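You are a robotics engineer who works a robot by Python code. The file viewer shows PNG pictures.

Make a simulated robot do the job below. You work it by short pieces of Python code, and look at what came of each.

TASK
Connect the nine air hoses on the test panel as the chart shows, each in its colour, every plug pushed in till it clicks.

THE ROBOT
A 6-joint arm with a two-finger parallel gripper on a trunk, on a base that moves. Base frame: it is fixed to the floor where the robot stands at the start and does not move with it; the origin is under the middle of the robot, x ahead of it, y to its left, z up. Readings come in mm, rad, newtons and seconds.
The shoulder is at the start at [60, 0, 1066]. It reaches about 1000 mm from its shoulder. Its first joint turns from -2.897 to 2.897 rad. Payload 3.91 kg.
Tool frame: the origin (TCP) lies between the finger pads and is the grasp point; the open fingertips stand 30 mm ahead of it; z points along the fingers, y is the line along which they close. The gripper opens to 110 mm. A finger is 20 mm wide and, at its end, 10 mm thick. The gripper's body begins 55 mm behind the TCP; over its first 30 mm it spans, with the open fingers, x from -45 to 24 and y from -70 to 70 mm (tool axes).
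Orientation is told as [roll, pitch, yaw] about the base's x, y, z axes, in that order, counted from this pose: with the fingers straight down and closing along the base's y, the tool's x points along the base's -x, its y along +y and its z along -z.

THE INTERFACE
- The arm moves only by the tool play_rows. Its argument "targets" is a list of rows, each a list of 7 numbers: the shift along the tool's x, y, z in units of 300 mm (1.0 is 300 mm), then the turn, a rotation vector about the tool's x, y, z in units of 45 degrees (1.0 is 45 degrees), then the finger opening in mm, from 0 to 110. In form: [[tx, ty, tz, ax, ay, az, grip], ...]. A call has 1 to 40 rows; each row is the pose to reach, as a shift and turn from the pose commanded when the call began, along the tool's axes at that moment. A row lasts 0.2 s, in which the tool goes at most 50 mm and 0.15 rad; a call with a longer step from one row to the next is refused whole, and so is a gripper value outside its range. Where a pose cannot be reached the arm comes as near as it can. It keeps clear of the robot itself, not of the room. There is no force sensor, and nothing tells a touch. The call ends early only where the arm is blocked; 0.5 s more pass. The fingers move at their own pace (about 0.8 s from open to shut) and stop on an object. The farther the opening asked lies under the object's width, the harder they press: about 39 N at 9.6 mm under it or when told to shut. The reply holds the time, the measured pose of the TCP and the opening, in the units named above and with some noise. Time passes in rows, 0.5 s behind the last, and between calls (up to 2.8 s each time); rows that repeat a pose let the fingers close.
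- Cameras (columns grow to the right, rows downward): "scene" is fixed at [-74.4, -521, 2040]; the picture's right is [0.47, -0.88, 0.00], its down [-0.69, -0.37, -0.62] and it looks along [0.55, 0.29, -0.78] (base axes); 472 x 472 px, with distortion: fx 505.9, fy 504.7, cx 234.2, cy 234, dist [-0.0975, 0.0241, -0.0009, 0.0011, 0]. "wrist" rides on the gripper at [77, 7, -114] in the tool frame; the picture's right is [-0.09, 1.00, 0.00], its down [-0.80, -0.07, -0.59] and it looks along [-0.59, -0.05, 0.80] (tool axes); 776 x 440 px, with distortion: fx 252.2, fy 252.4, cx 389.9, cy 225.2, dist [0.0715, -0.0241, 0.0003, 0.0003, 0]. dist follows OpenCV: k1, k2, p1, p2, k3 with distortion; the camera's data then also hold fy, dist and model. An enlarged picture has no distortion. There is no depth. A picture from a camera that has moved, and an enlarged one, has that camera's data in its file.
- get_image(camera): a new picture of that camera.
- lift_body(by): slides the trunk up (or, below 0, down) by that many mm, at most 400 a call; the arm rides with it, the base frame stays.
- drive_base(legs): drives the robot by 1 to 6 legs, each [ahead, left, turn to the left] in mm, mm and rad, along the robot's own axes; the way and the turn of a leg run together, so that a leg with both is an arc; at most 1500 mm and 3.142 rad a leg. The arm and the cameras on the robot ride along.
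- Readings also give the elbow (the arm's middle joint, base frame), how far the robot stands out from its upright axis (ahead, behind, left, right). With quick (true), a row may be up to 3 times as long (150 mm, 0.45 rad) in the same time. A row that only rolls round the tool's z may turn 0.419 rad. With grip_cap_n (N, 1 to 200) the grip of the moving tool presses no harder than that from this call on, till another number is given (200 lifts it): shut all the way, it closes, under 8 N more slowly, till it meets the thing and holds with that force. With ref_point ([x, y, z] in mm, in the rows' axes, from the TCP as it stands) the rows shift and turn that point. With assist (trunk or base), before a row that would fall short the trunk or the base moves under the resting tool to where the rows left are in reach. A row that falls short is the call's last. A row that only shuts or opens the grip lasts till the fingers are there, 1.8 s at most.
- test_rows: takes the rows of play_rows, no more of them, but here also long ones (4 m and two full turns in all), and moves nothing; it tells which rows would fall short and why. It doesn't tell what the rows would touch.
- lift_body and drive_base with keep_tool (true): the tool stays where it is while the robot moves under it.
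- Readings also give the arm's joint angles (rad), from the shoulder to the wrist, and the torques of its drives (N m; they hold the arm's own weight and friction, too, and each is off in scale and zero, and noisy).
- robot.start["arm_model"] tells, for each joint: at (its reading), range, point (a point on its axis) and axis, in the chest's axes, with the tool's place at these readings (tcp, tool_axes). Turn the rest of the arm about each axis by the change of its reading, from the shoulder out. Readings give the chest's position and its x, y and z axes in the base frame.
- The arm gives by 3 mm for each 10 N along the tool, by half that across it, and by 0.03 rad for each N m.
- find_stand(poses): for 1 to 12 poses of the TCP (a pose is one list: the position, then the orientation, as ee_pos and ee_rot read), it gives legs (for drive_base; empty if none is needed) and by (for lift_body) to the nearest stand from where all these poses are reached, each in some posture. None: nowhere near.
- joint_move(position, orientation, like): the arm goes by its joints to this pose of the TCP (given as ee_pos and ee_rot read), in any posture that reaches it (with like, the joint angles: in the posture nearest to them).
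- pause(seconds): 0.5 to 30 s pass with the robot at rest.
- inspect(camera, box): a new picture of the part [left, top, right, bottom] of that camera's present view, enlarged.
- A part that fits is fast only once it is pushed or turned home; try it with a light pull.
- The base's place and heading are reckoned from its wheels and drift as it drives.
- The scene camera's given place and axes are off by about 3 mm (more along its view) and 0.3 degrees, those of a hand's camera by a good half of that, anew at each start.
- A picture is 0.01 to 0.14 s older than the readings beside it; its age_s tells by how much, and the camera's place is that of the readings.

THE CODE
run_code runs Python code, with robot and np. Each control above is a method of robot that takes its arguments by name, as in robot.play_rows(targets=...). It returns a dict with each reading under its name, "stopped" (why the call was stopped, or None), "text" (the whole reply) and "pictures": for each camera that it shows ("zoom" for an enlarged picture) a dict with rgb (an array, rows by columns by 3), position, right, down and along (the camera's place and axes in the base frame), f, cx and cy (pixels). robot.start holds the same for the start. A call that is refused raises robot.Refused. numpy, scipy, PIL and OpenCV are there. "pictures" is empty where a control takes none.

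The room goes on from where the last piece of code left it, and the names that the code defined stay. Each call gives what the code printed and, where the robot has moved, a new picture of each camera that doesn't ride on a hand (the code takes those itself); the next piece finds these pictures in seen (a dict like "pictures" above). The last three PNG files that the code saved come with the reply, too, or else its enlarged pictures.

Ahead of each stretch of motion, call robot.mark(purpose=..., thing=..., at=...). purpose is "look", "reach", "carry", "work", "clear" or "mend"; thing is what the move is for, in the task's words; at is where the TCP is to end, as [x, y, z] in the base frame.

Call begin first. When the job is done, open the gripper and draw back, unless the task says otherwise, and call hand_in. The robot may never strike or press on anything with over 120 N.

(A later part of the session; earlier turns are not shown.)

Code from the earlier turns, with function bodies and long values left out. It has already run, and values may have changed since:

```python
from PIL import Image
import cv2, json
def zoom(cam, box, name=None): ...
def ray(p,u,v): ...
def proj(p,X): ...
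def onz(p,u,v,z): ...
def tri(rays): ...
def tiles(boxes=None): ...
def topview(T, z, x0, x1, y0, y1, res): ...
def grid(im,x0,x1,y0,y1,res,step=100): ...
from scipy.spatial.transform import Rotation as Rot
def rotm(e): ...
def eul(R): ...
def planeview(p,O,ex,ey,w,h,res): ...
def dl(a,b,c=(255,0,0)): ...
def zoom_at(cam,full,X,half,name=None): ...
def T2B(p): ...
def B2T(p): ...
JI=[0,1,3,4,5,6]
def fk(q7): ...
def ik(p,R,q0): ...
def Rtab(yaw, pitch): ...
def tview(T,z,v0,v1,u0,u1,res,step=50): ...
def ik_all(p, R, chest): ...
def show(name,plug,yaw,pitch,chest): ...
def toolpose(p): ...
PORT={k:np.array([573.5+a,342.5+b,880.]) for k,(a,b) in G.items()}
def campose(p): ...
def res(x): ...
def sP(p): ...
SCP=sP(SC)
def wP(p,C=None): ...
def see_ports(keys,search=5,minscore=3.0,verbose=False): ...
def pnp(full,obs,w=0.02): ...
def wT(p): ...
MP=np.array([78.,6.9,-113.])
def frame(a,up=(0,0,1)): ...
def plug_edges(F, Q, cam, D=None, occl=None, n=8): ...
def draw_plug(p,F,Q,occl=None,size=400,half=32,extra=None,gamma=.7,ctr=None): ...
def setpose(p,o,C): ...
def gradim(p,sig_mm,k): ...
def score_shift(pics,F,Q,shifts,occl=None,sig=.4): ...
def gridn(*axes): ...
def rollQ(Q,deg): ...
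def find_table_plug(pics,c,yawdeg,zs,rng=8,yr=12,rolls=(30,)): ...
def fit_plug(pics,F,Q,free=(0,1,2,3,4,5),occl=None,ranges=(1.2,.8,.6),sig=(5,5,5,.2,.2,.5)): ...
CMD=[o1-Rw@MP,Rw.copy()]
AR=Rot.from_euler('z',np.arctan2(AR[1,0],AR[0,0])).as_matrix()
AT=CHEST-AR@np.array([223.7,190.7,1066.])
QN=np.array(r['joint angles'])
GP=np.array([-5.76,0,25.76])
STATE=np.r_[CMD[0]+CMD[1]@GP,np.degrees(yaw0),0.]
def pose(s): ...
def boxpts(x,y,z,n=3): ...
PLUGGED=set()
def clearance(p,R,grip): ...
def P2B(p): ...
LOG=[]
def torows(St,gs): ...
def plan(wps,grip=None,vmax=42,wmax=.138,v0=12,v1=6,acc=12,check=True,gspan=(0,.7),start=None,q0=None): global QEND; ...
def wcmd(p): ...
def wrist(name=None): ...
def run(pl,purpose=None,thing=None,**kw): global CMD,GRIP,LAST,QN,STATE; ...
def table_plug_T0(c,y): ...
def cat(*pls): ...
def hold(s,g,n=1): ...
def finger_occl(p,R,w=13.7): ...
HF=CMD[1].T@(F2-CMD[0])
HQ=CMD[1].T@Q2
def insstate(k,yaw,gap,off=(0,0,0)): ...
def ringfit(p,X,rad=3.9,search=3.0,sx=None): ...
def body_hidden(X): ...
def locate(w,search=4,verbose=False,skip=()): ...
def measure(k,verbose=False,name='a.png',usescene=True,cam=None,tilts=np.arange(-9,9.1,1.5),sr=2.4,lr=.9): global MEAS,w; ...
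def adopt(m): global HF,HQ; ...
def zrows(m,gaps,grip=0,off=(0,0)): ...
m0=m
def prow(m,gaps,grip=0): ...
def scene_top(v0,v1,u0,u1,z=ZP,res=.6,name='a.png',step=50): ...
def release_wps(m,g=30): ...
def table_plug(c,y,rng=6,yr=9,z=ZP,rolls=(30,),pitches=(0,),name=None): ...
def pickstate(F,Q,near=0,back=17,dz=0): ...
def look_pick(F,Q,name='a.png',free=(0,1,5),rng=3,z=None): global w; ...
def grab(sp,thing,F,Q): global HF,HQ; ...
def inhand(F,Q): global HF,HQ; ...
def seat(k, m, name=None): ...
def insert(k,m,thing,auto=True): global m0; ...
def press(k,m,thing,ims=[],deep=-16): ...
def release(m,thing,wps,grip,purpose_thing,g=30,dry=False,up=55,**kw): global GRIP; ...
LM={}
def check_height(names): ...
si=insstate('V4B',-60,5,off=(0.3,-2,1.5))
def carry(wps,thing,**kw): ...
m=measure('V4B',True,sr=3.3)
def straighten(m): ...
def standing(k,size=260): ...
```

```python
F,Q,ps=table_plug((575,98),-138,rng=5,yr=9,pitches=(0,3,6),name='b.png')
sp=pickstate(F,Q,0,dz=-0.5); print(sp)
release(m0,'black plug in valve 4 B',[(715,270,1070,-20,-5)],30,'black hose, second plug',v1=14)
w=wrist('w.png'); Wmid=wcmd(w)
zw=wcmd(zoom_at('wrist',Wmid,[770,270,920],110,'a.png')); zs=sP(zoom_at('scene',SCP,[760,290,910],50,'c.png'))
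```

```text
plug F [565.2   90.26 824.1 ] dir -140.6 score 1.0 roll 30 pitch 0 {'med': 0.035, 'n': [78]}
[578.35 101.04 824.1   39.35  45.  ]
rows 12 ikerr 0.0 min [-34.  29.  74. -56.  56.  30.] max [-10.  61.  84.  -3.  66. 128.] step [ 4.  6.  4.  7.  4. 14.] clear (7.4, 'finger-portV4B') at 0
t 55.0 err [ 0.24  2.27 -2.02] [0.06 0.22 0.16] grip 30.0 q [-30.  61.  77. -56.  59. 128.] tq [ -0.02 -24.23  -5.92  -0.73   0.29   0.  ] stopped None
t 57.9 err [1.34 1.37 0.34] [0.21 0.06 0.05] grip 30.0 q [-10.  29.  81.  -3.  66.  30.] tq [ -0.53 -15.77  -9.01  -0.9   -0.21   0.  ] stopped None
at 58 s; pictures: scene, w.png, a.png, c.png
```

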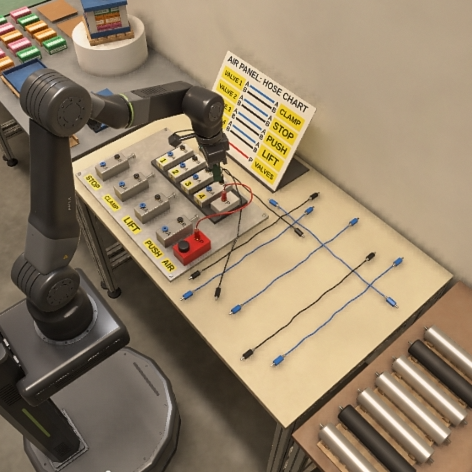

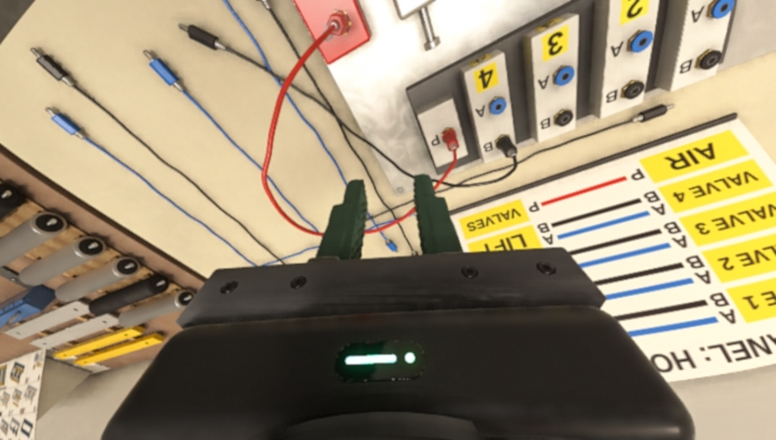

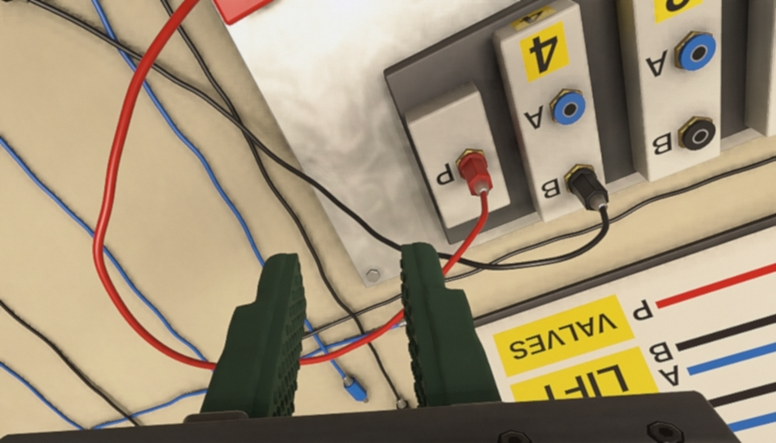

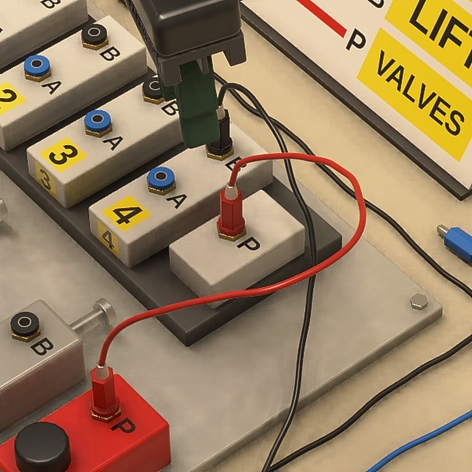

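```python
def curve3d(ps,pts,pw,poly):
    poly=np.array(poly,float); dense=np.vstack([np.linspace(poly[i],poly[i+1],30) for i in range(len(poly)-1)]); out=[]
    for uv in pts:
        zz=np.arange(815,1100,1.); X=np.array([onz(ps,*uv,z) for z in zz]); u=proj(pw,X)
        d=np.linalg.norm(u[:,None]-dense[None],axis=2).min(1)
        loc=[i for i in range(1,len(d)-1) if d[i]<=d[i-1] and d[i]<d[i+1] and d[i]<5]
        print(uv,[X[i].round() for i in loc])
curve3d(zs,[(105,345),(130,318),(180,303),(240,292),(300,280),(345,250),(362,205),(340,170),(290,155),(245,158)],Wmid,[(333,27),(312,50),(290,75),(277,110),(270,150),(265,175),(275,198),(297,220),(322,232),(365,232),(395,224),(415,209),(440,185),(452,168),(455,150)])
print()
curve3d(zs,[(235,84),(270,130),(300,195),(312,255),(300,330),(297,380),(275,445)],Wmid,[(514,156),(513,172),(495,182),(465,186),(440,183),(410,173),(375,148),(335,115),(300,90),(260,65),(222,45)])
```

```text
(105, 345) [array([629., 253., 940.])]
(130, 318) [array([635., 233., 978.])]
(180, 303) [array([ 651.,  206., 1003.])]
(240, 292) [array([ 675.,  181., 1017.])]
(300, 280) [array([ 707.,  166., 1018.])]
(345, 250) [array([ 743.,  169., 1015.])]
(362, 205) [array([845., 266., 903.]), array([843., 265., 905.]), array([842., 263., 907.]), array([ 783.,  199., 1000.])]
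(340, 170) [array([799., 237., 989.])]
(290, 155) [array([790., 274., 978.]), array([789., 273., 980.]), array([ 748.,  225., 1045.])]
(245, 158) [array([785., 311., 950.]), array([ 708.,  216., 1076.])]

(235, 84) [array([828., 375., 940.]), array([825., 371., 945.]), array([821., 366., 951.]), array([815., 359., 960.]), array([809., 351., 970.])]
(270, 130) [array([882., 404., 841.]), array([817., 326., 943.]), array([816., 324., 945.])]
(300, 195) [array([812., 290., 915.])]
(312, 255) [array([798., 260., 893.])]
(300, 330) [array([764., 232., 869.])]
(297, 380) [array([749., 216., 846.]), array([748., 215., 848.])]
(275, 445) [array([712., 194., 831.])]
at 58 s; pictures: none, as the robot has not moved
```

```python
def go(wps,purpose,thing,grip=None,**kw):
    pl=plan(wps,grip=grip,**kw)
    t=robot.test_rows(targets=torows(pl[0][:40],pl[1][:40]))['text']
    if 'every row' not in t: print(t); raise RuntimeError('reach')
    run(pl,purpose,thing)
go([(610,135,1050,25,28),sp+[-4,-4,80,0,-2],sp+[0,0,14,0,0]],'reach','black hose, second plug',grip=30)
F2,Q2=look_pick(F,Q)
zoom('scene',[150,160,290,320],'b.png')
```

```text
rows 16 ikerr 0.0 min [-10.  29.  79. -29.  66. -28.] max [ 2. 59. 94.  1. 89. 30.] step [3. 4. 4. 5. 5. 9.] clear (36.0, 'hand-portAIR') at 15
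t 61.5 err [1.98 1.13 0.61] [-0.05  0.38 -0.11] grip 30.0 q [  0.  59.  92. -29.  69. -19.] tq [  0.18 -22.02  -2.85  -0.56   0.34  -0.02] stopped None
wrist sees [562.43  90.35 824.1 ] diff [-2.77  0.09  0.  ] dyaw 0.0 {'med': 0.055, 'n': [62]} tool [-2.16  1.82 49.16] [ 0.71 -0.    0.71]
at 62 s; pictures: scene, w.png, a.png, b.png
```

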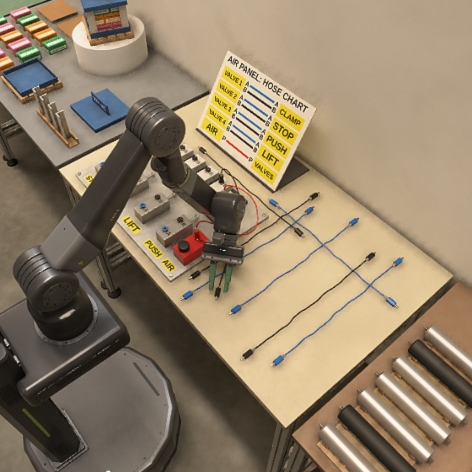

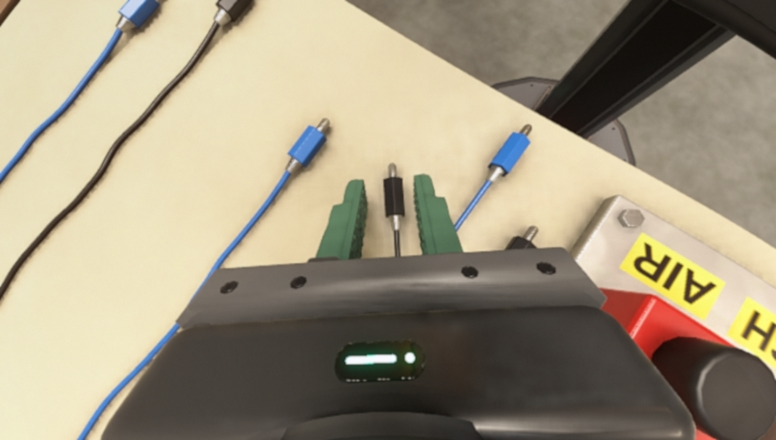

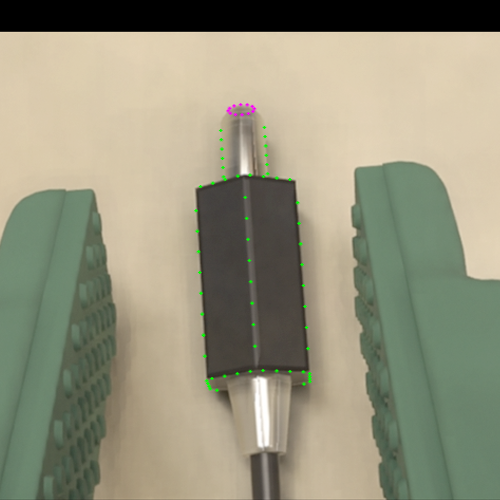

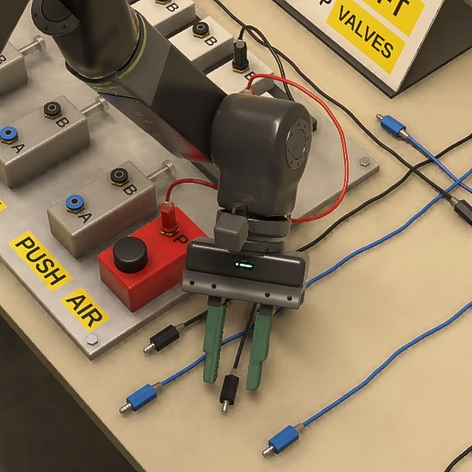

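```python
for nm,c in[('B4N',(579,25)),('B2N',(505,146))]:
    a,b,_=table_plug(c,180,rng=4,yr=6); LM[nm]=(a,b)
def correct(F,Q,names):
    e=check_height(names); return look_pick(F-e,Q)
F2,Q2=correct(F,Q2,['B4N','B2N'])
sp=pickstate(F2,Q2,0,dz=-0.5); grab(sp,'black hose, second plug',F2,Q2)
```

```text
plug F [567.    23.86 824.1 ] dir -179.4 score 0.95 roll 30 pitch 0 {'med': 0.036, 'n': [79]}
plug F [492.63 145.04 824.1 ] dir 179.5 score 1.0 roll 30 pitch 0 {'med': 0.021, 'n': [77]}
B4N [-2.36  0.76  0.  ] {'med': 0.036, 'n': [76]}
B2N [-2.27  0.22  0.  ] {'med': 0.08, 'n': [71]}
hand error [ 2.65 -0.43  0.62]
wrist sees [562.33  90.28 823.48] diff [-0.22 -0.41  0.  ] dyaw 0.1 {'med': 0.032, 'n': [62]} tool [-2.51  1.84 49.67] [ 0.71 -0.    0.71]
t 63.1 err [2.09 2.11 1.93] [-0.42  0.44  0.05] grip 14.5 q [  0.  61.  92. -29.  68. -19.] tq [  0.47 -18.3   -2.32   0.2   -0.84  -0.05] stopped None
wrist sees [561.63  89.46 823.48] diff [-0.7  -0.82  0.  ] dyaw 0.3 {'med': 0.078, 'n': [73]} tool [ 7.01 -0.19 38.53] [ 0.71 -0.    0.71]
at 63 s; pictures: scene, w.png, a.png
```

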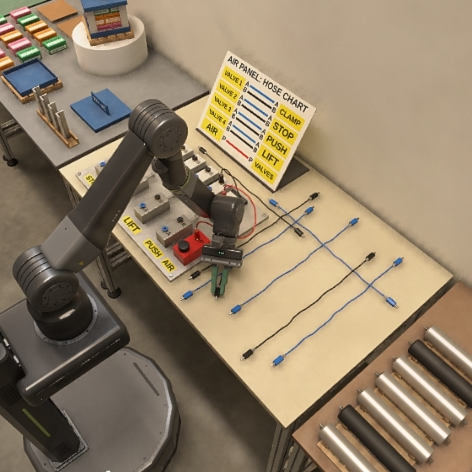

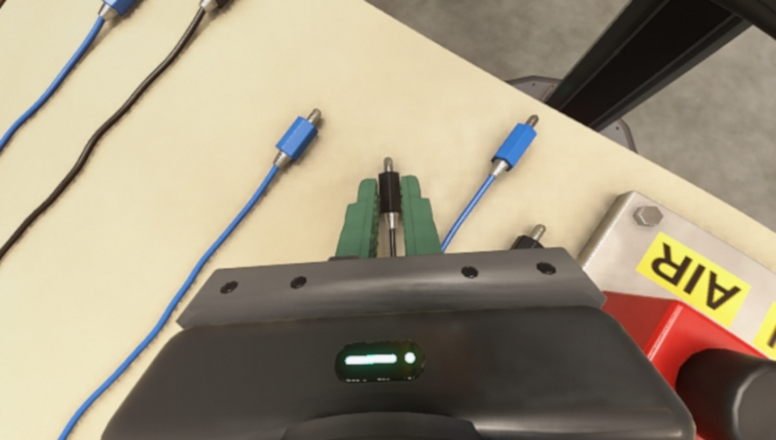

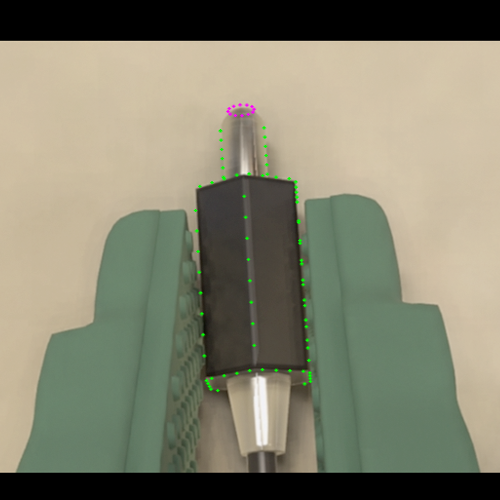

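```python
def fixdepth(h=4.2):
    global HF
    d=(HF-MP)/np.linalg.norm(HF-MP); n=np.array([.7071,0,-.7071]); a=HQ[:,2]
    g=HF-17*a; t=(h-(g-np.array([-10,0,30]))@n)/(d@n); HF=HF+t*d; print('inhand',HF)
fixdepth()
si=insstate('LIFTB',-50,5,off=(-0.5,-2,1.5)); print(si)
wps=[(590,95,885,42,40),(715,65,1000,58,15),(860,90,1100,70,5),(785,195,1195,50,0),(645,385,1130,-15,-20),si+[-2,-10,60,3,3],si]
pl=plan(wps,grip=0)
top=PORT['V4B']+[0,0,36]
print([int(np.linalg.norm(pose(s)[0]+pose(s)[1]@(HF-36*HQ[:,2])-top)) for s in pl[0]])
```

```text
inhand [ 6.2  -0.27 40.26]
[627.1  462.09 917.21 -50.   -45.  ]
rows 33 ikerr 0.0 min [-50.  14.  33. -58.  52. -78.] max [  9.  61. 107.   2.  98. 146.] step [ 5.  6. 11.  8.  7. 17.] clear (29.3, 'finger-portLIFTB') at 32
[369, 362, 353, 346, 341, 338, 336, 333, 333, 337, 346, 350, 351, 350, 343, 331, 321, 313, 306, 301, 296, 293, 289, 284, 275, 263, 250, 236, 225, 217, 213, 210, 209]
at 63 s; pictures: none, as the robot has not moved
```

```python
carry(wps,'black hose to LIFT B')
zoom('scene',[100,110,300,320],'b.png')
m=measure('LIFTB',True)
```

```text
rows 33 ikerr 0.0 min [-50.  14.  33. -58.  52. -78.] max [  9.  61. 107.   2.  98. 146.] step [ 5.  6. 11.  8.  7. 17.] clear (29.3, 'finger-portLIFTB') at 32
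t 70.2 err [-1.68  1.48 -0.35] [0.03 0.18 0.17] grip 14.4 q [-50.  47. 105. -58.  55. 146.] tq [  0.12 -19.06  -3.25  -0.59   0.35  -0.09] stopped None
PUSHA [ 2.59 -6.98  0.  ] 3.95 5.1
PUSHB [ 3.86 -7.3   0.  ] 3.92 4.03
LIFTA [ 2.83 -4.9   0.  ] 4.0 5.72
LIFTB [ 4.25 -5.04  0.  ] 3.94 3.17
V4A [ 8.03 -7.19  0.  ] 3.92 2.58
V3A [ 8.16 -5.41  0.  ] 4.01 4.18
V3B [10.08 -5.71  0.  ] 3.96 3.74
V2A [ 8.89 -3.69  0.  ] 4.02 4.12
V2B [10.52 -3.79  0.  ] 3.99 3.69
V1A [ 9.12 -1.67  0.  ] 4.05 5.52
V1B [10.81 -1.66  0.  ] 3.97 5.07
cam ['PUSHA', 'PUSHB', 'LIFTA', 'LIFTB', 'V4A', 'V3A', 'V3B', 'V2A', 'V2B', 'V1A', 'V1B'] [-1.72  1.89 -1.93] [-0.09  0.07  0.03] res 0.05
tool err [-1.69  1.9  -1.86] | pred tip [-2.23 -0.16  4.65] | search 2.05 0.0 [ 0.3 -0.3  0. ] 
FIT tip [-1.94 -0.48  4.84] tilt [ 0.01 -0.74] {'med': 0.034, 'n': [62, 49]} inhand [ 5.84 -0.24 40.35] [ 0.7  -0.01  0.71]
at 70 s; pictures: scene, b.png, w.png, a.png
```

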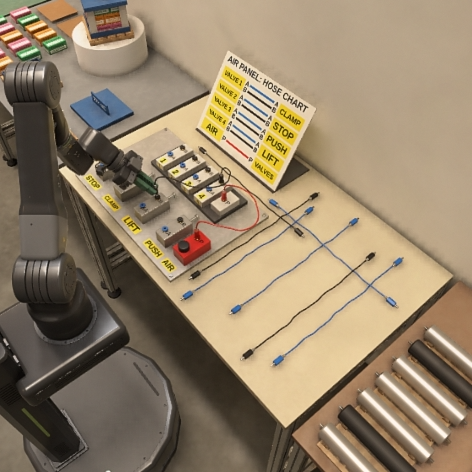

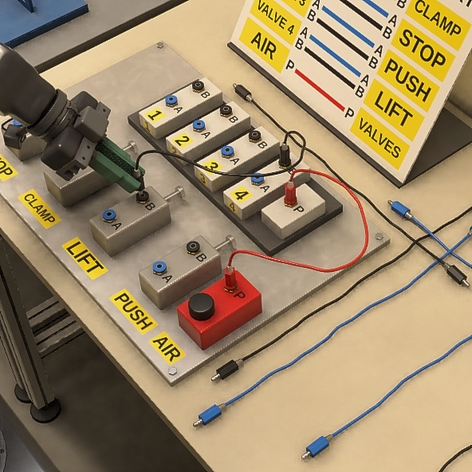

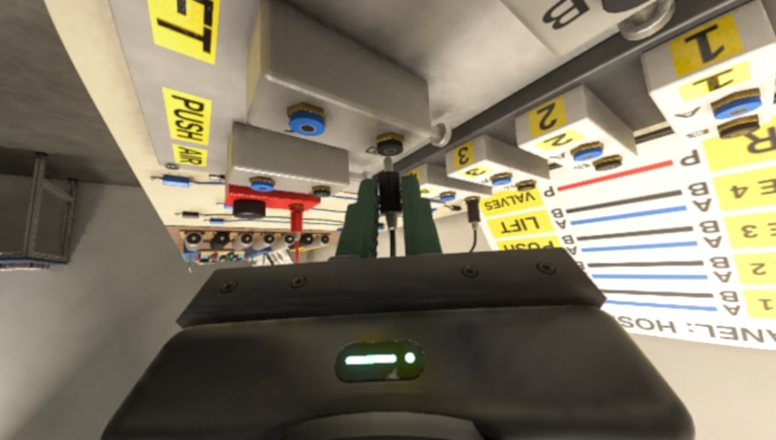

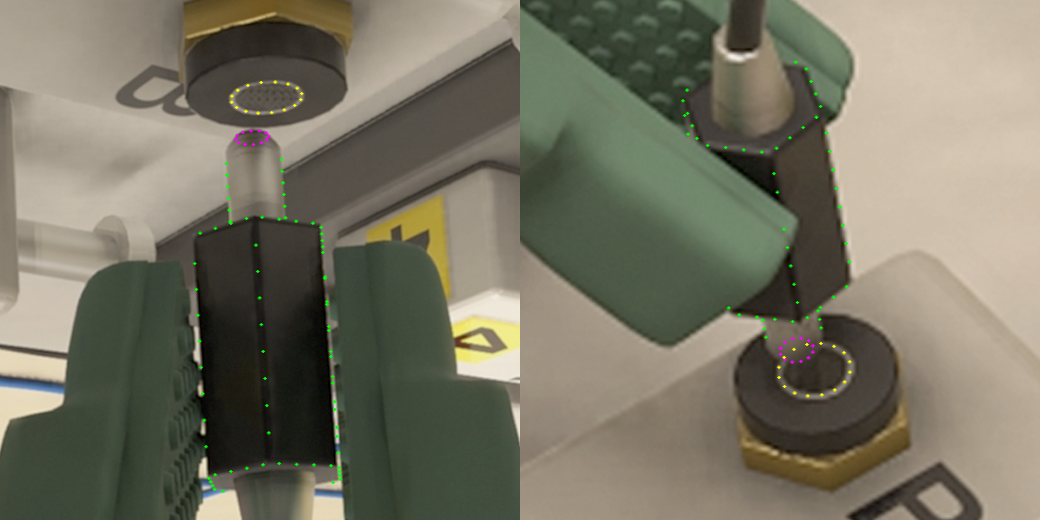

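```python
def press(k,m,thing,ims=[],deep=-18.5):
    run(prow(m,[-7,-10,-13,-16,deep]),'work',thing+': press home')
    g,i2=seat(k,m)
    run(zrows(m,[-13,-9.2]),'work',thing+': light pull')
    g,i3=seat(k,m)
    Image.fromarray(np.hstack(ims+[i2,i3])).save('a.png')
insert('LIFTB',straighten(m),'black plug in LIFT B')
```

```text
pitch -> -44.4 tilt [-0.36 -0.3 ]
t 71.2 err [-2.05  1.55 -0.05] [-0.45  0.21  0.02] grip 14.4 q [-50.  48. 105. -58.  55. 146.] tq [ -1.02 -18.23  -4.25  -0.43  -0.37  -0.03] stopped None
gap of body above collar 9.0 score 0.91
t 72.4 err [-1.58  3.3   5.65] [-0.51 -0.16  0.04] grip 14.4 q [-50.  50. 105. -59.  54. 148.] tq [  0.01 -10.95  -2.03   0.68  -2.25  -0.03] stopped None
gap of body above collar -0.3 score 0.8
t 73.0 err [-0.14  1.89 -3.35] [-0.18  0.6  -0.04] grip 14.4 q [-50.  49. 105. -58.  54. 147.] tq [ -0.98 -22.47  -5.6   -1.29   0.71   0.  ] stopped None
gap of body above collar 0.3 score 0.82
at 73 s; pictures: scene, a.png
```

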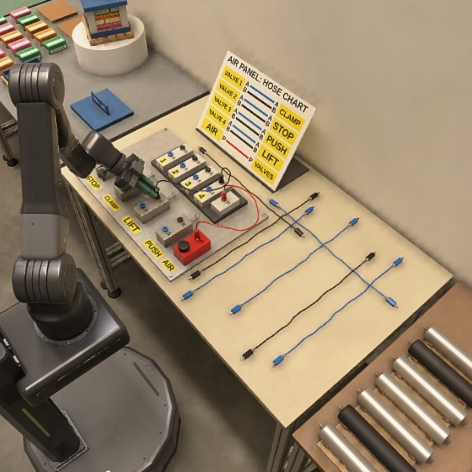

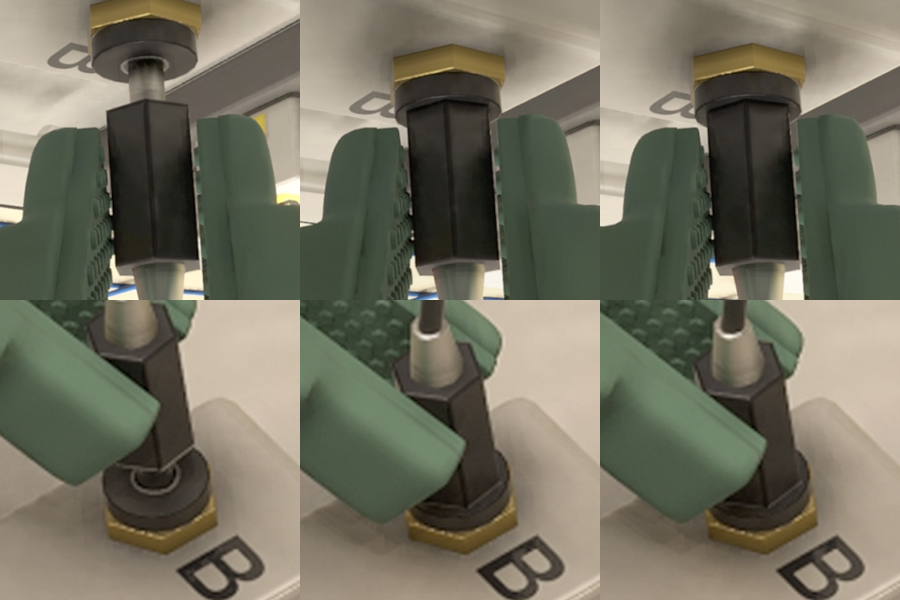

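```python
PLUGGED.add('LIFTB')
scene_top(480,1100,-20,640,res=.65)
Image.fromarray(np.hstack([standing(k,400) for k in('V4B','VP','AIR')])).save('b.png')
w=wrist('w.png')
```

```text
V4B gap -0.45 score 0.83
VP gap -0.6 score 0.86
AIR gap 1.35 score 0.96
at 73 s; pictures: a.png, b.png, w.png
```

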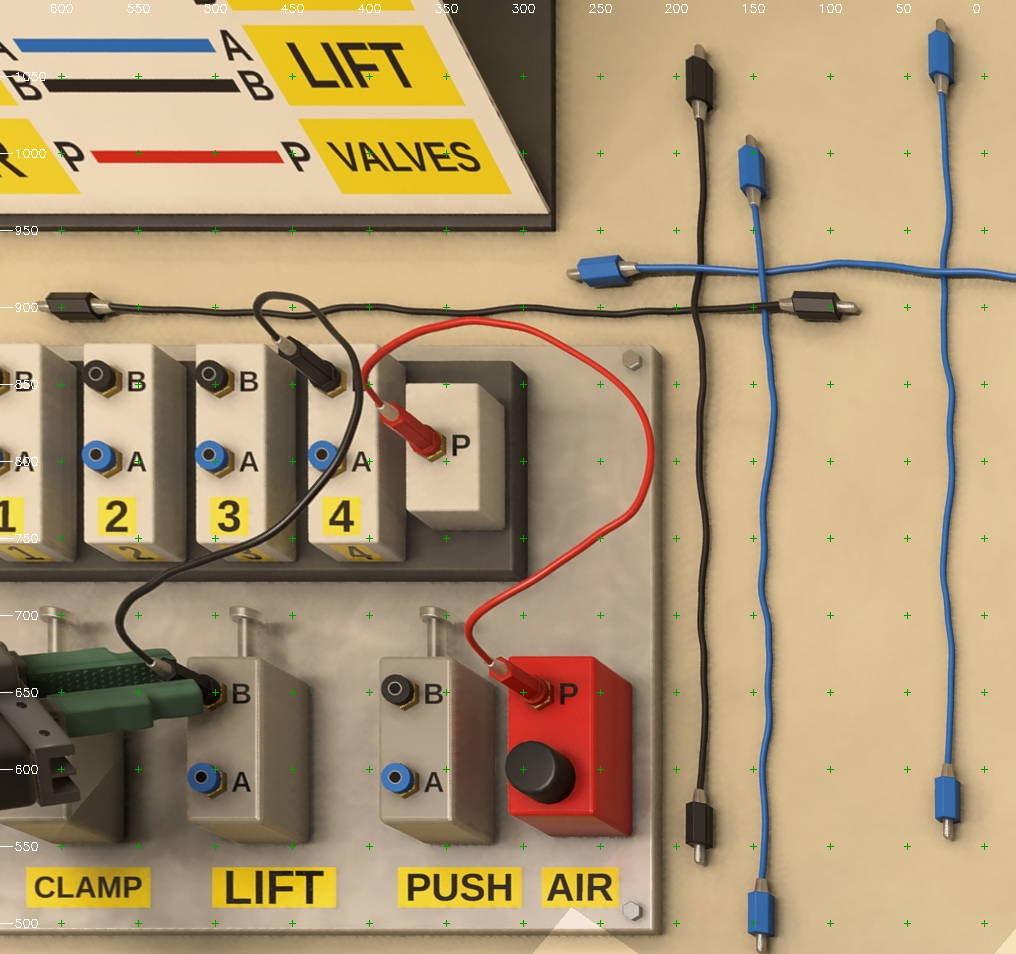

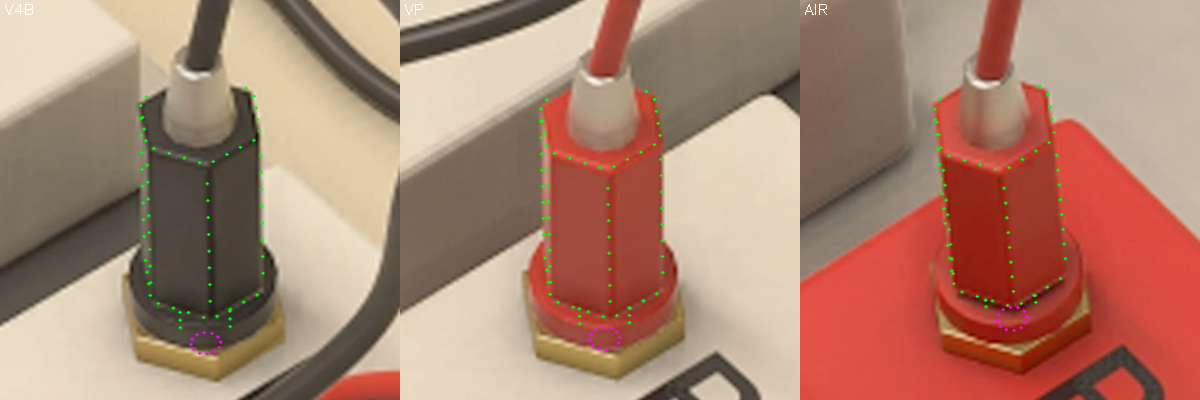

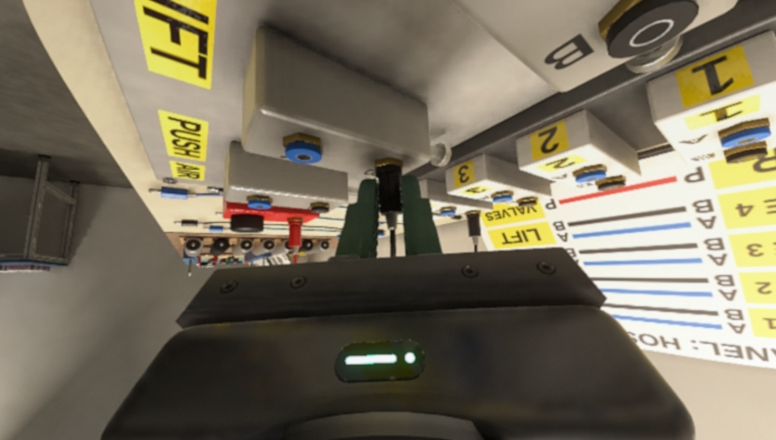

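```python
ims=[]
for k in('AIR','V4B'):
    p=zoom_at('wrist',wcmd(w),PORT[k]+[0,0,10],24); im=np.clip((p['rgb']/255.)**.7*255,0,255).astype(np.uint8)
    ims.append(im[::-1,::-1][:,190:590])
Image.fromarray(np.hstack(ims)).save('a.png')
```

```text
at 73 s; pictures: a.png
```

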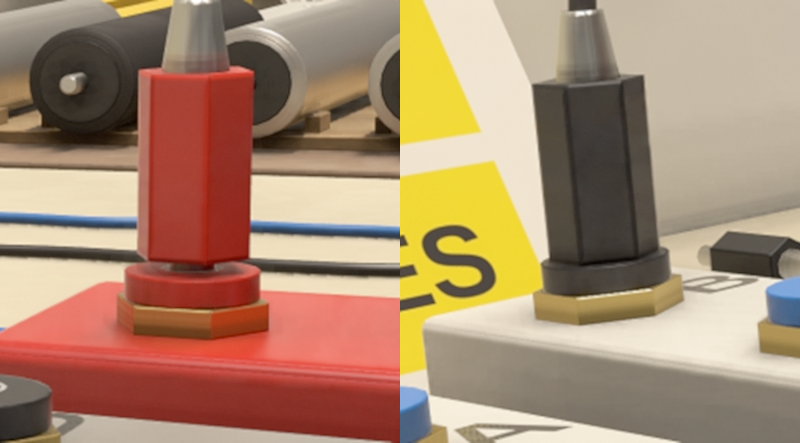

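```python
sA=np.array([627.4,256.9,900.8,-62,-39.]); zA=Rtab(-62,-39)[:,2]
s0,s1=release_wps(m0); GRIP=30
PLUGGED.discard('AIR')
pl=plan([s1,(578,478,962,-54,-43),(570,370,965,-60,-40),sA+np.r_[-45*zA,0,0],sA],grip=30,start=s0,v1=4); GRIP=0
t=robot.test_rows(targets=torows(*pl))['text']; print(t)
robot.mark(purpose='clear',thing='black plug in LIFT B',at=P2B(pose(s1)[0]))
run(cat(hold(s0,0),hold(s0,30)))
run(pl,'mend','red plug in AIR P, not clicked')
PLUGGED.add('AIR')
w=wrist('w.png'); o,C=locate(w,verbose=True)
Fa=PORT['AIR']+[0,0,1.0]; Qa=Rtab(-62,-45)@np.array([[.7071,0,.7071],[0,1,0],[-.7071,0,.7071]])
F2,Q2=look_pick(Fa,Qa,free=(0,1,2))
Image.fromarray(np.hstack([standing(k,400) for k in('LIFTB',)])).save('b.png')
```

```text
rows 12 ikerr 0.0 min [-56.  34. 103. -74.  41. 143.] max [-22.  49. 119. -46.  62. 152.] step [7. 4. 5. 6. 4. 3.] clear (4.9, 'finger-portLIFTB') at 0
every row is in reach
t 73.9 err [ 0.    3.67 -0.95] [-0.17  0.07 -0.04] grip 29.7 q [-50.  50. 105. -59.  54. 148.] tq [ -0.29 -19.71  -2.75  -0.47   0.38   0.03] stopped None
t 76.6 err [1.13 0.33 0.91] [ 0.04  0.12 -0.04] grip 29.7 q [-22.  42. 120. -74.  41. 152.] tq [  0.59 -16.56  -2.22  -0.25   0.33   0.02] stopped None
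PUSHB [-0.53 -1.35  0.  ] 3.86 5.43
cam ['PUSHB'] [ 0.66  1.11 -0.2 ] [ 0.03 -0.01  0.04] res 0.0
wrist sees [627.88 256.76 881.46] diff [-0.62 -1.74  0.46] dyaw 0.0 {'med': 0.025, 'n': [54]} tool [ 6.14  0.36 41.01] [0.63 0.   0.78]
LIFTB gap -1.5 score 0.26
at 77 s; pictures: scene, w.png, a.png, b.png
```

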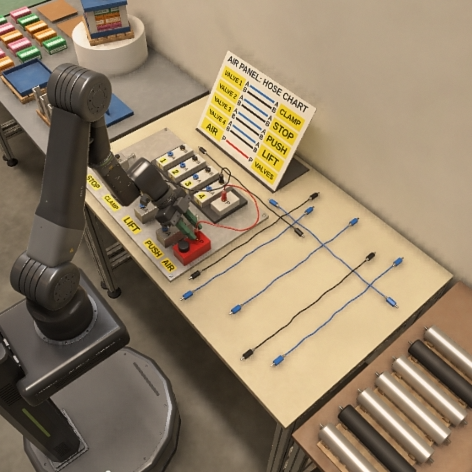

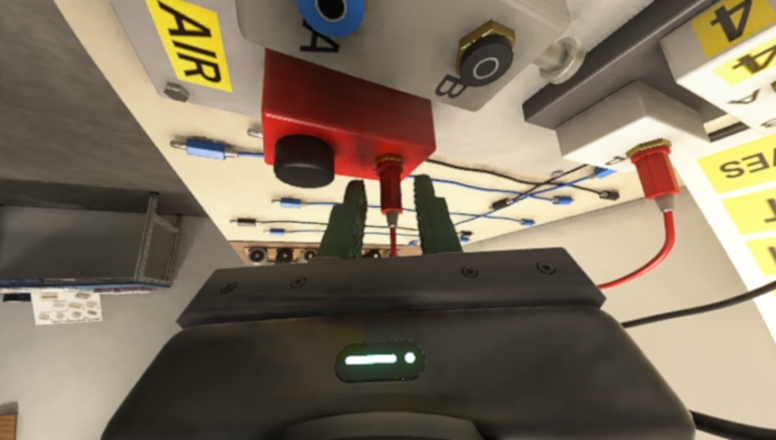

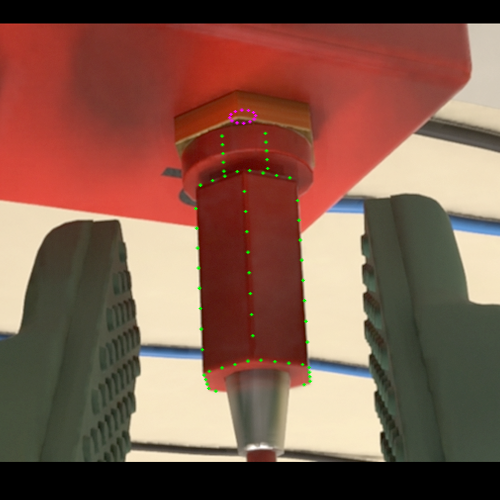

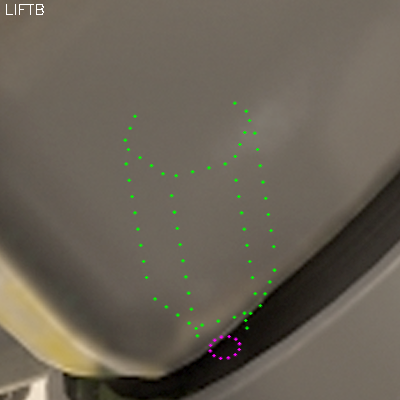

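```python
sA2=STATE+np.r_[CMD[1][:,1]*0.5,0,0]
run(cat(hold(sA2,30),hold(sA2,0)),'mend','red plug in AIR P: grip')
HF=CMD[1].T@(F2-CMD[0]); HQ=CMD[1].T@Q2
Fm=PORT['AIR']+[0,0,1.2]
mA=dict(state=STATE.copy(),tip=np.array([0,0,-10.8]),F=Fm,Q=Q2,Rt=CMD[1].copy(),pt=Fm-CMD[1]@HF); m0=mA
g,i1=seat('AIR',mA)
run(prow(mA,[-13,-16,-18,-19.5]),'mend','red plug in AIR P: press home')
g,i2=seat('AIR',mA)
run(zrows(mA,[-13,-8.5]),'work','red plug in AIR P: light pull')
g,i3=seat('AIR',mA)
Image.fromarray(np.hstack([i1,i2,i3])).save('a.png')
```

```text
t 77.5 err [0.65 1.27 0.11] [0.09 0.15 0.08] grip 14.2 q [-22.  42. 120. -74.  41. 152.] tq [  0.27 -16.87  -3.05  -0.11   0.55  -0.04] stopped None
gap of body above collar 0.75 score 0.78
t 78.5 err [-0.74  2.83  8.31] [-0.44 -0.43  0.18] grip 14.1 q [-22.  43. 120. -76.  41. 154.] tq [ 0.49 -7.38  1.19  1.09 -2.15  0.  ] stopped None
gap of body above collar -0.3 score 0.78
t 79.4 err [-0.15  0.84 -1.69] [0.32 0.22 0.05] grip 14.1 q [-22.  42. 120. -74.  40. 151.] tq [ -0.27 -19.47  -3.14  -0.6    1.63  -0.01] stopped None
gap of body above collar 1.5 score 0.78
at 79 s; pictures: scene, a.png
```

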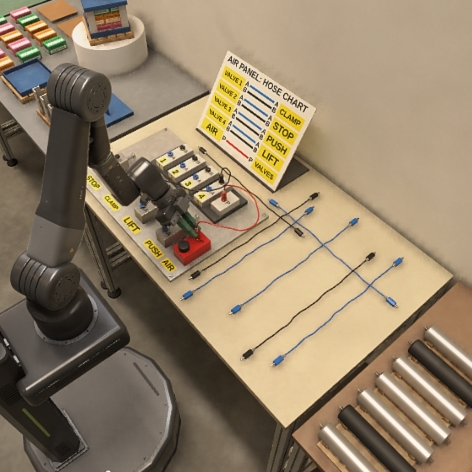

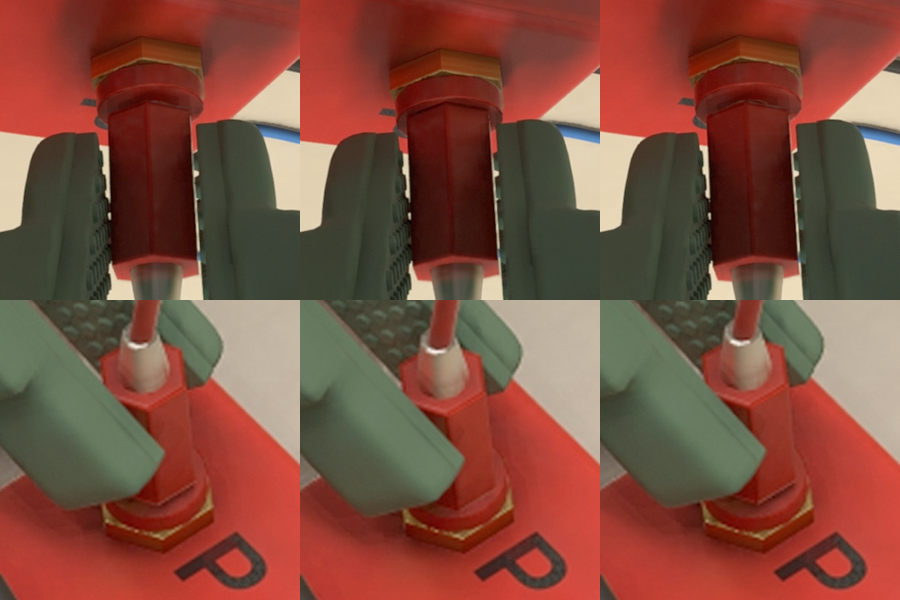

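```python
run(zrows(mA,[-7,-6]),'work','red plug in AIR P: light pull')
g,i4=seat('AIR',mA)
Image.fromarray(np.hstack([i2,i3,i4])).save('a.png')
```

```text
t 79.9 err [ 1.13  1.14 -2.29] [0.32 0.22 0.05] grip 14.1 q [-22.  42. 120. -74.  40. 151.] tq [  0.23 -19.41  -3.07  -0.67   1.62   0.02] stopped None
gap of body above collar 2.7 score 0.81
at 80 s; pictures: scene, a.png
```

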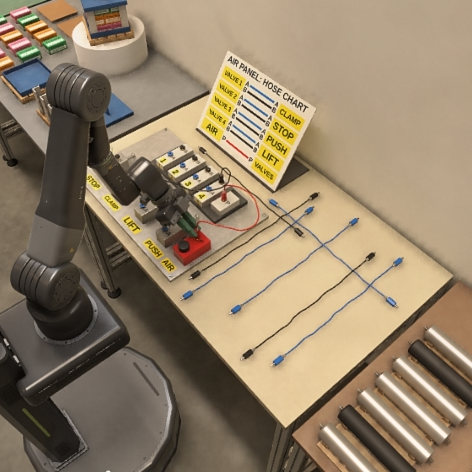

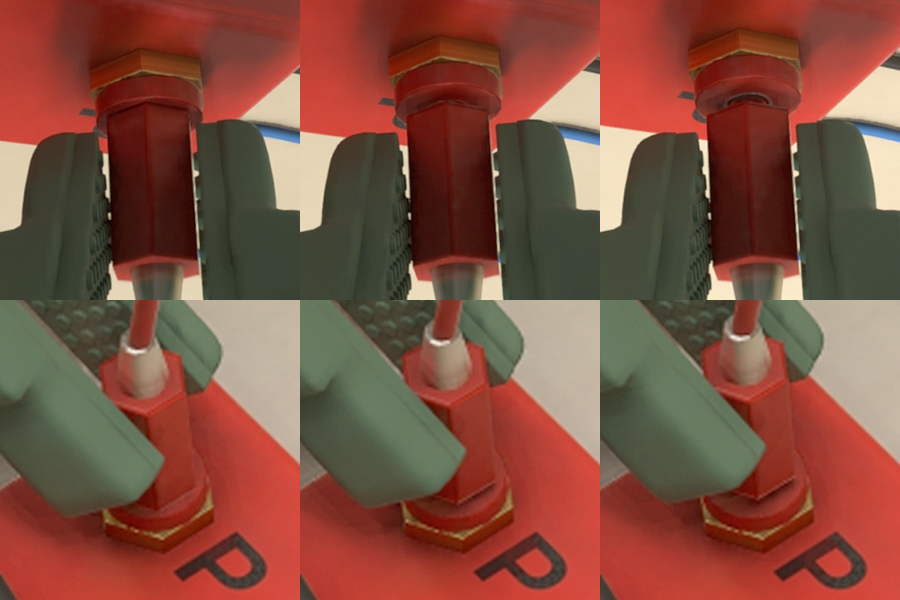

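```python
run(zrows(mA,[-3,0,3,4.5]),'mend','red plug: lift clear of AIR P')
PLUGGED.discard('AIR')
m=measure('AIR',True)
```

```text
t 81.1 err [0.27 1.12 2.21] [0.06 0.08 0.11] grip 14.1 q [-23.  40. 119. -71.  41. 148.] tq [  0.01 -15.32  -3.05  -0.31   0.26  -0.03] stopped None
PUSHB [-0.3  -1.65  0.  ] 3.84 5.38
AIR [-0.44 -1.07  0.  ] 3.81 4.16
cam ['PUSHB', 'AIR'] [-0.14  1.95  0.46] [-0.04 -0.01  0.06] res 0.0
tool err [-0.01  1.97  0.56] | pred tip [-0.6   0.21  5.34] | search 2.0 0.0 [ 0.3 -0.9  0. ] 
FIT tip [-0.24 -0.42  5.97] tilt [ 0.28 -0.13] {'med': 0.052, 'n': [72, 43]} inhand [ 5.21 -0.15 40.94] [0.63 0.   0.78]
at 81 s; pictures: scene, w.png, a.png
```

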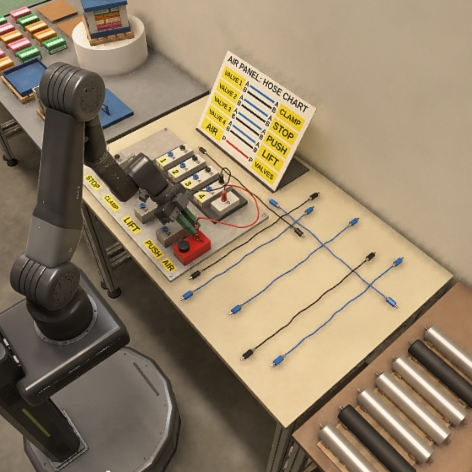

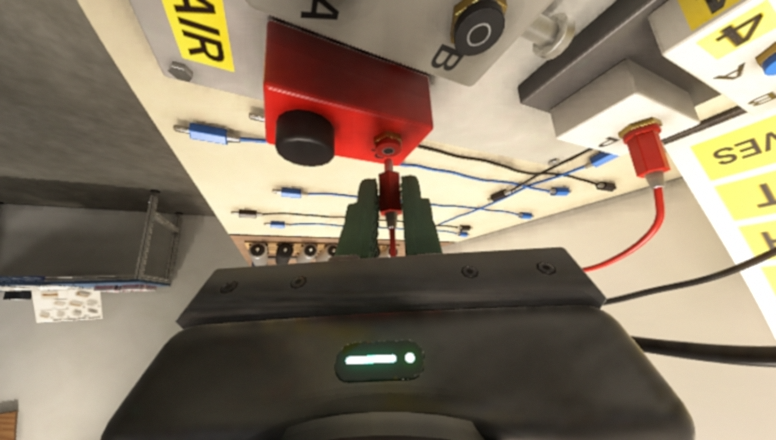

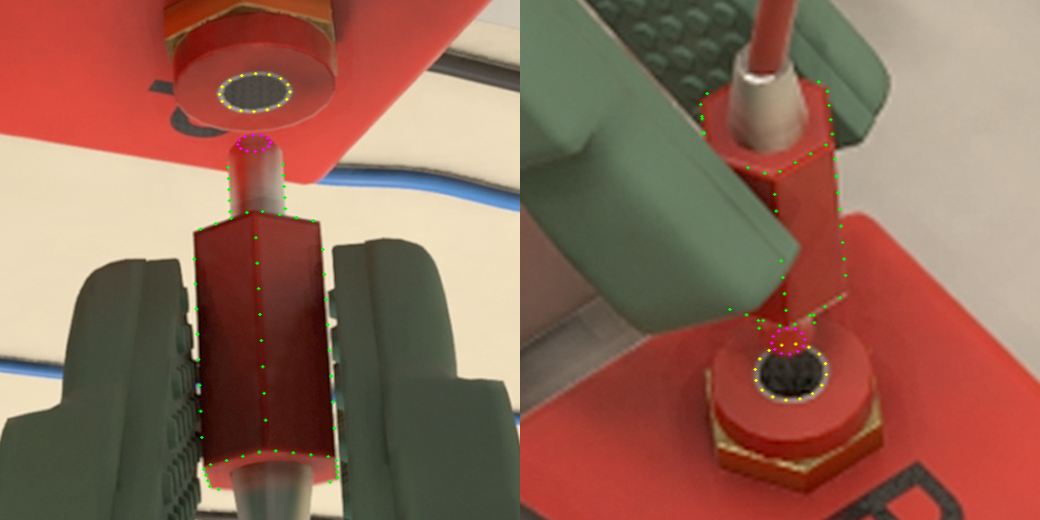

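```python
def nutpos(im):
    return None
def press(k,m,thing,ims=[],deep=-18.5,pull=-6.5):
    run(prow(m,[-7,-10,-13,-16,deep]),'work',thing+': press home')
    g,i2=seat(k,m)
    run(zrows(m,[-13,-9.5,pull]),'work',thing+': light pull')
    g,i3=seat(k,m)
    Image.fromarray(np.hstack(ims+[i2,i3])).save('a.png')
insert('AIR',straighten(m),'red plug in AIR P')
```

```text
pitch -> -38.8 tilt [0.16 0.09]
t 82.1 err [-0.56  0.79  2.59] [-0.25 -0.09  0.11] grip 14.1 q [-23.  41. 119. -72.  41. 150.] tq [  0.59 -14.74  -1.84   0.1    0.03  -0.02] stopped None
gap of body above collar 7.95 score 0.86
t 83.3 err [-1.66  3.06  7.49] [-0.6  -0.52  0.35] grip 14.1 q [-22.  43. 120. -76.  41. 153.] tq [-0.17 -6.38  2.18  1.27 -2.66  0.  ] stopped None
gap of body above collar -0.6 score 0.81
t 84.3 err [ 0.58  0.38 -1.31] [0.23 0.22 0.19] grip 14.1 q [-22.  42. 120. -73.  40. 151.] tq [ -0.59 -19.09  -2.37  -0.53   1.7    0.04] stopped None
gap of body above collar 2.4 score 0.81
at 84 s; pictures: scene, a.png
```

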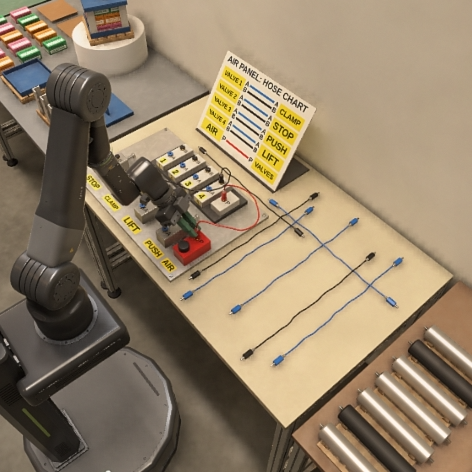

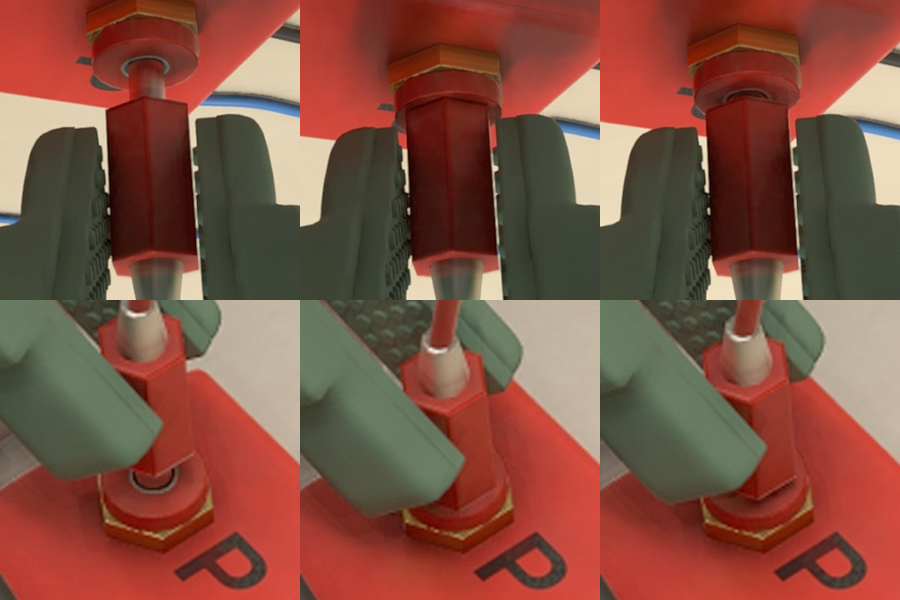

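```python
mB=m0
run(zrows(mB,[-3,0,3]),'mend','red plug: lift clear of AIR P')
run(cat(zrows(mB,[0,-4]),prow(mB,[-8,-11,-14,-17,-20,-22.5])),'work','red plug in AIR P: press home')
def wz():
    p=zoom('wrist',[330,125,450,193]); return p['rgb']
REF=wz(); Image.fromarray(REF).save('b.png')
g,i2=seat('AIR',mB); Image.fromarray(i2).save('a.png')
w=wrist(); locate(w,search=7,verbose=True,skip=['AIR'])
```

```text
t 85.4 err [-0.08  1.74  1.59] [0.08 0.14 0.13] grip 14.1 q [-23.  41. 119. -71.  41. 148.] tq [  0.6  -15.21  -2.67  -0.26   0.28  -0.01] stopped None
t 87.2 err [-2.2   4.13 10.39] [-0.99 -0.78  0.21] grip 14.1 q [-22.  43. 120. -76.  41. 154.] tq [-0.43 -2.21  3.99  1.66 -4.19 -0.05] stopped None
clock: 87.2
ee_pos: [670.9, 24.5, 914.5]
ee_rot: [0.005, -0.698, -1.464]
gripper_width: 14.1
joint angles: [-0.389, 0.757, 0.0, 2.087, -1.332, 0.716, 2.69]
joint torques: [-0.43, -2.21, 0.71, 3.99, 1.66, -4.19, -0.05]
elbow: [540.5, 172.3, 1413.7]
joints allow a turn about the tool's z of: [0.175, -5.585]
trunk travel left (down, up): [-481.0, 59.0]
robot x, y, heading: [222.8, 191.6, -0.385]
stands out: [518.0, 280.0, 280.0, 280.0]
chest position: [224.1, 191.4, 1066.5]
chest axes: [[0.9268, -0.3756, 0.0009], [0.3756, 0.9268, -0.0006], [-0.0006, 0.0009, 1.0]]
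Traceback (most recent call last):
  File "code60", line 4, in <module>
    run(cat(zrows(mB,[0,-4]),prow(mB,[-8,-11,-14,-17,-20,-22.5])),'work','red plug in AIR P: press home')
    ~~~^^^^^^^^^^^^^^^^^^^^^^^^^^^^^^^^^^^^^^^^^^^^^^^^^^^^^^^^^^^^^^^^^^^^^^^^^^^^^^^^^^^^^^^^^^^^^^^^^^
  File "code24", line 14, in run
    if r['stopped'] or np.linalg.norm(e)>10: print(r['text']); raise RuntimeError('stopped')
                                                               ^^^^^^^^^^^^^^^^^^^^^^^^^^^^^
RuntimeError: stopped
at 87 s; pictures: scene
```

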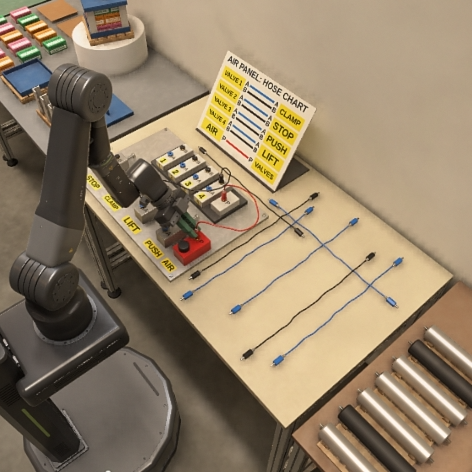

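```python
def run(pl,purpose=None,thing=None,**kw):
    global STATE,CMD,QN,GRIP,LAST
    St,gs=pl
    if purpose: robot.mark(purpose=purpose,thing=thing,at=P2B(pose(St[-1])[0]))
    i=0
    while i<len(St):
        j=min(i+40,len(St))
        r=robot.play_rows(targets=torows(St[i:j],gs[i:j]),**kw); LAST=r
        STATE=np.array(St[j-1]); CMD=list(pose(STATE)); GRIP=float(gs[j-1]); QN=np.array(r['joint angles'])
        e=AR@np.array(r['ee_pos'])+AT-CMD[0]; er=Rot.from_matrix(AR@rotm(r['ee_rot'])@CMD[1].T).as_rotvec()
        LOG.append((STATE.copy(),r['text']))
        print('t',r['clock'],'err',e,np.degrees(er),'grip',r['gripper_width'],'q',np.degrees(QN[JI]).round(),'tq',np.array(r['joint torques'])[JI],'stopped',r['stopped'])
        if r['stopped'] or np.linalg.norm(e)>15: print(r['text']); raise RuntimeError('stopped')
        i=j
    return r
def wz(): return zoom('wrist',[330,135,450,203])['rgb']
def shift(A,B,box):
    l,t,r_,b=box; a=np.sqrt(A.astype(np.float32)+4); bb=np.sqrt(B.astype(np.float32)+4)
    R_=cv2.matchTemplate(bb[max(t-45,0):b+15,l-15:r_+15],a[t:b,l:r_],cv2.TM_CCOEFF_NORMED); _,v,_,(x,y)=cv2.minMaxLoc(R_)
    fy=0
    if 0<y<R_.shape[0]-1: fy=.5*(R_[y-1,x]-R_[y+1,x])/(R_[y-1,x]-2*R_[y,x]+R_[y+1,x])
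    return x-15,y+fy+max(t-45,0)-t,v
REF=wz(); Image.fromarray(REF).save('b.png')
g,i2=seat('AIR',mB); Image.fromarray(i2).save('a.png')
```

```text
gap of body above collar -0.6 score 0.82
at 87 s; pictures: b.png, a.png
```

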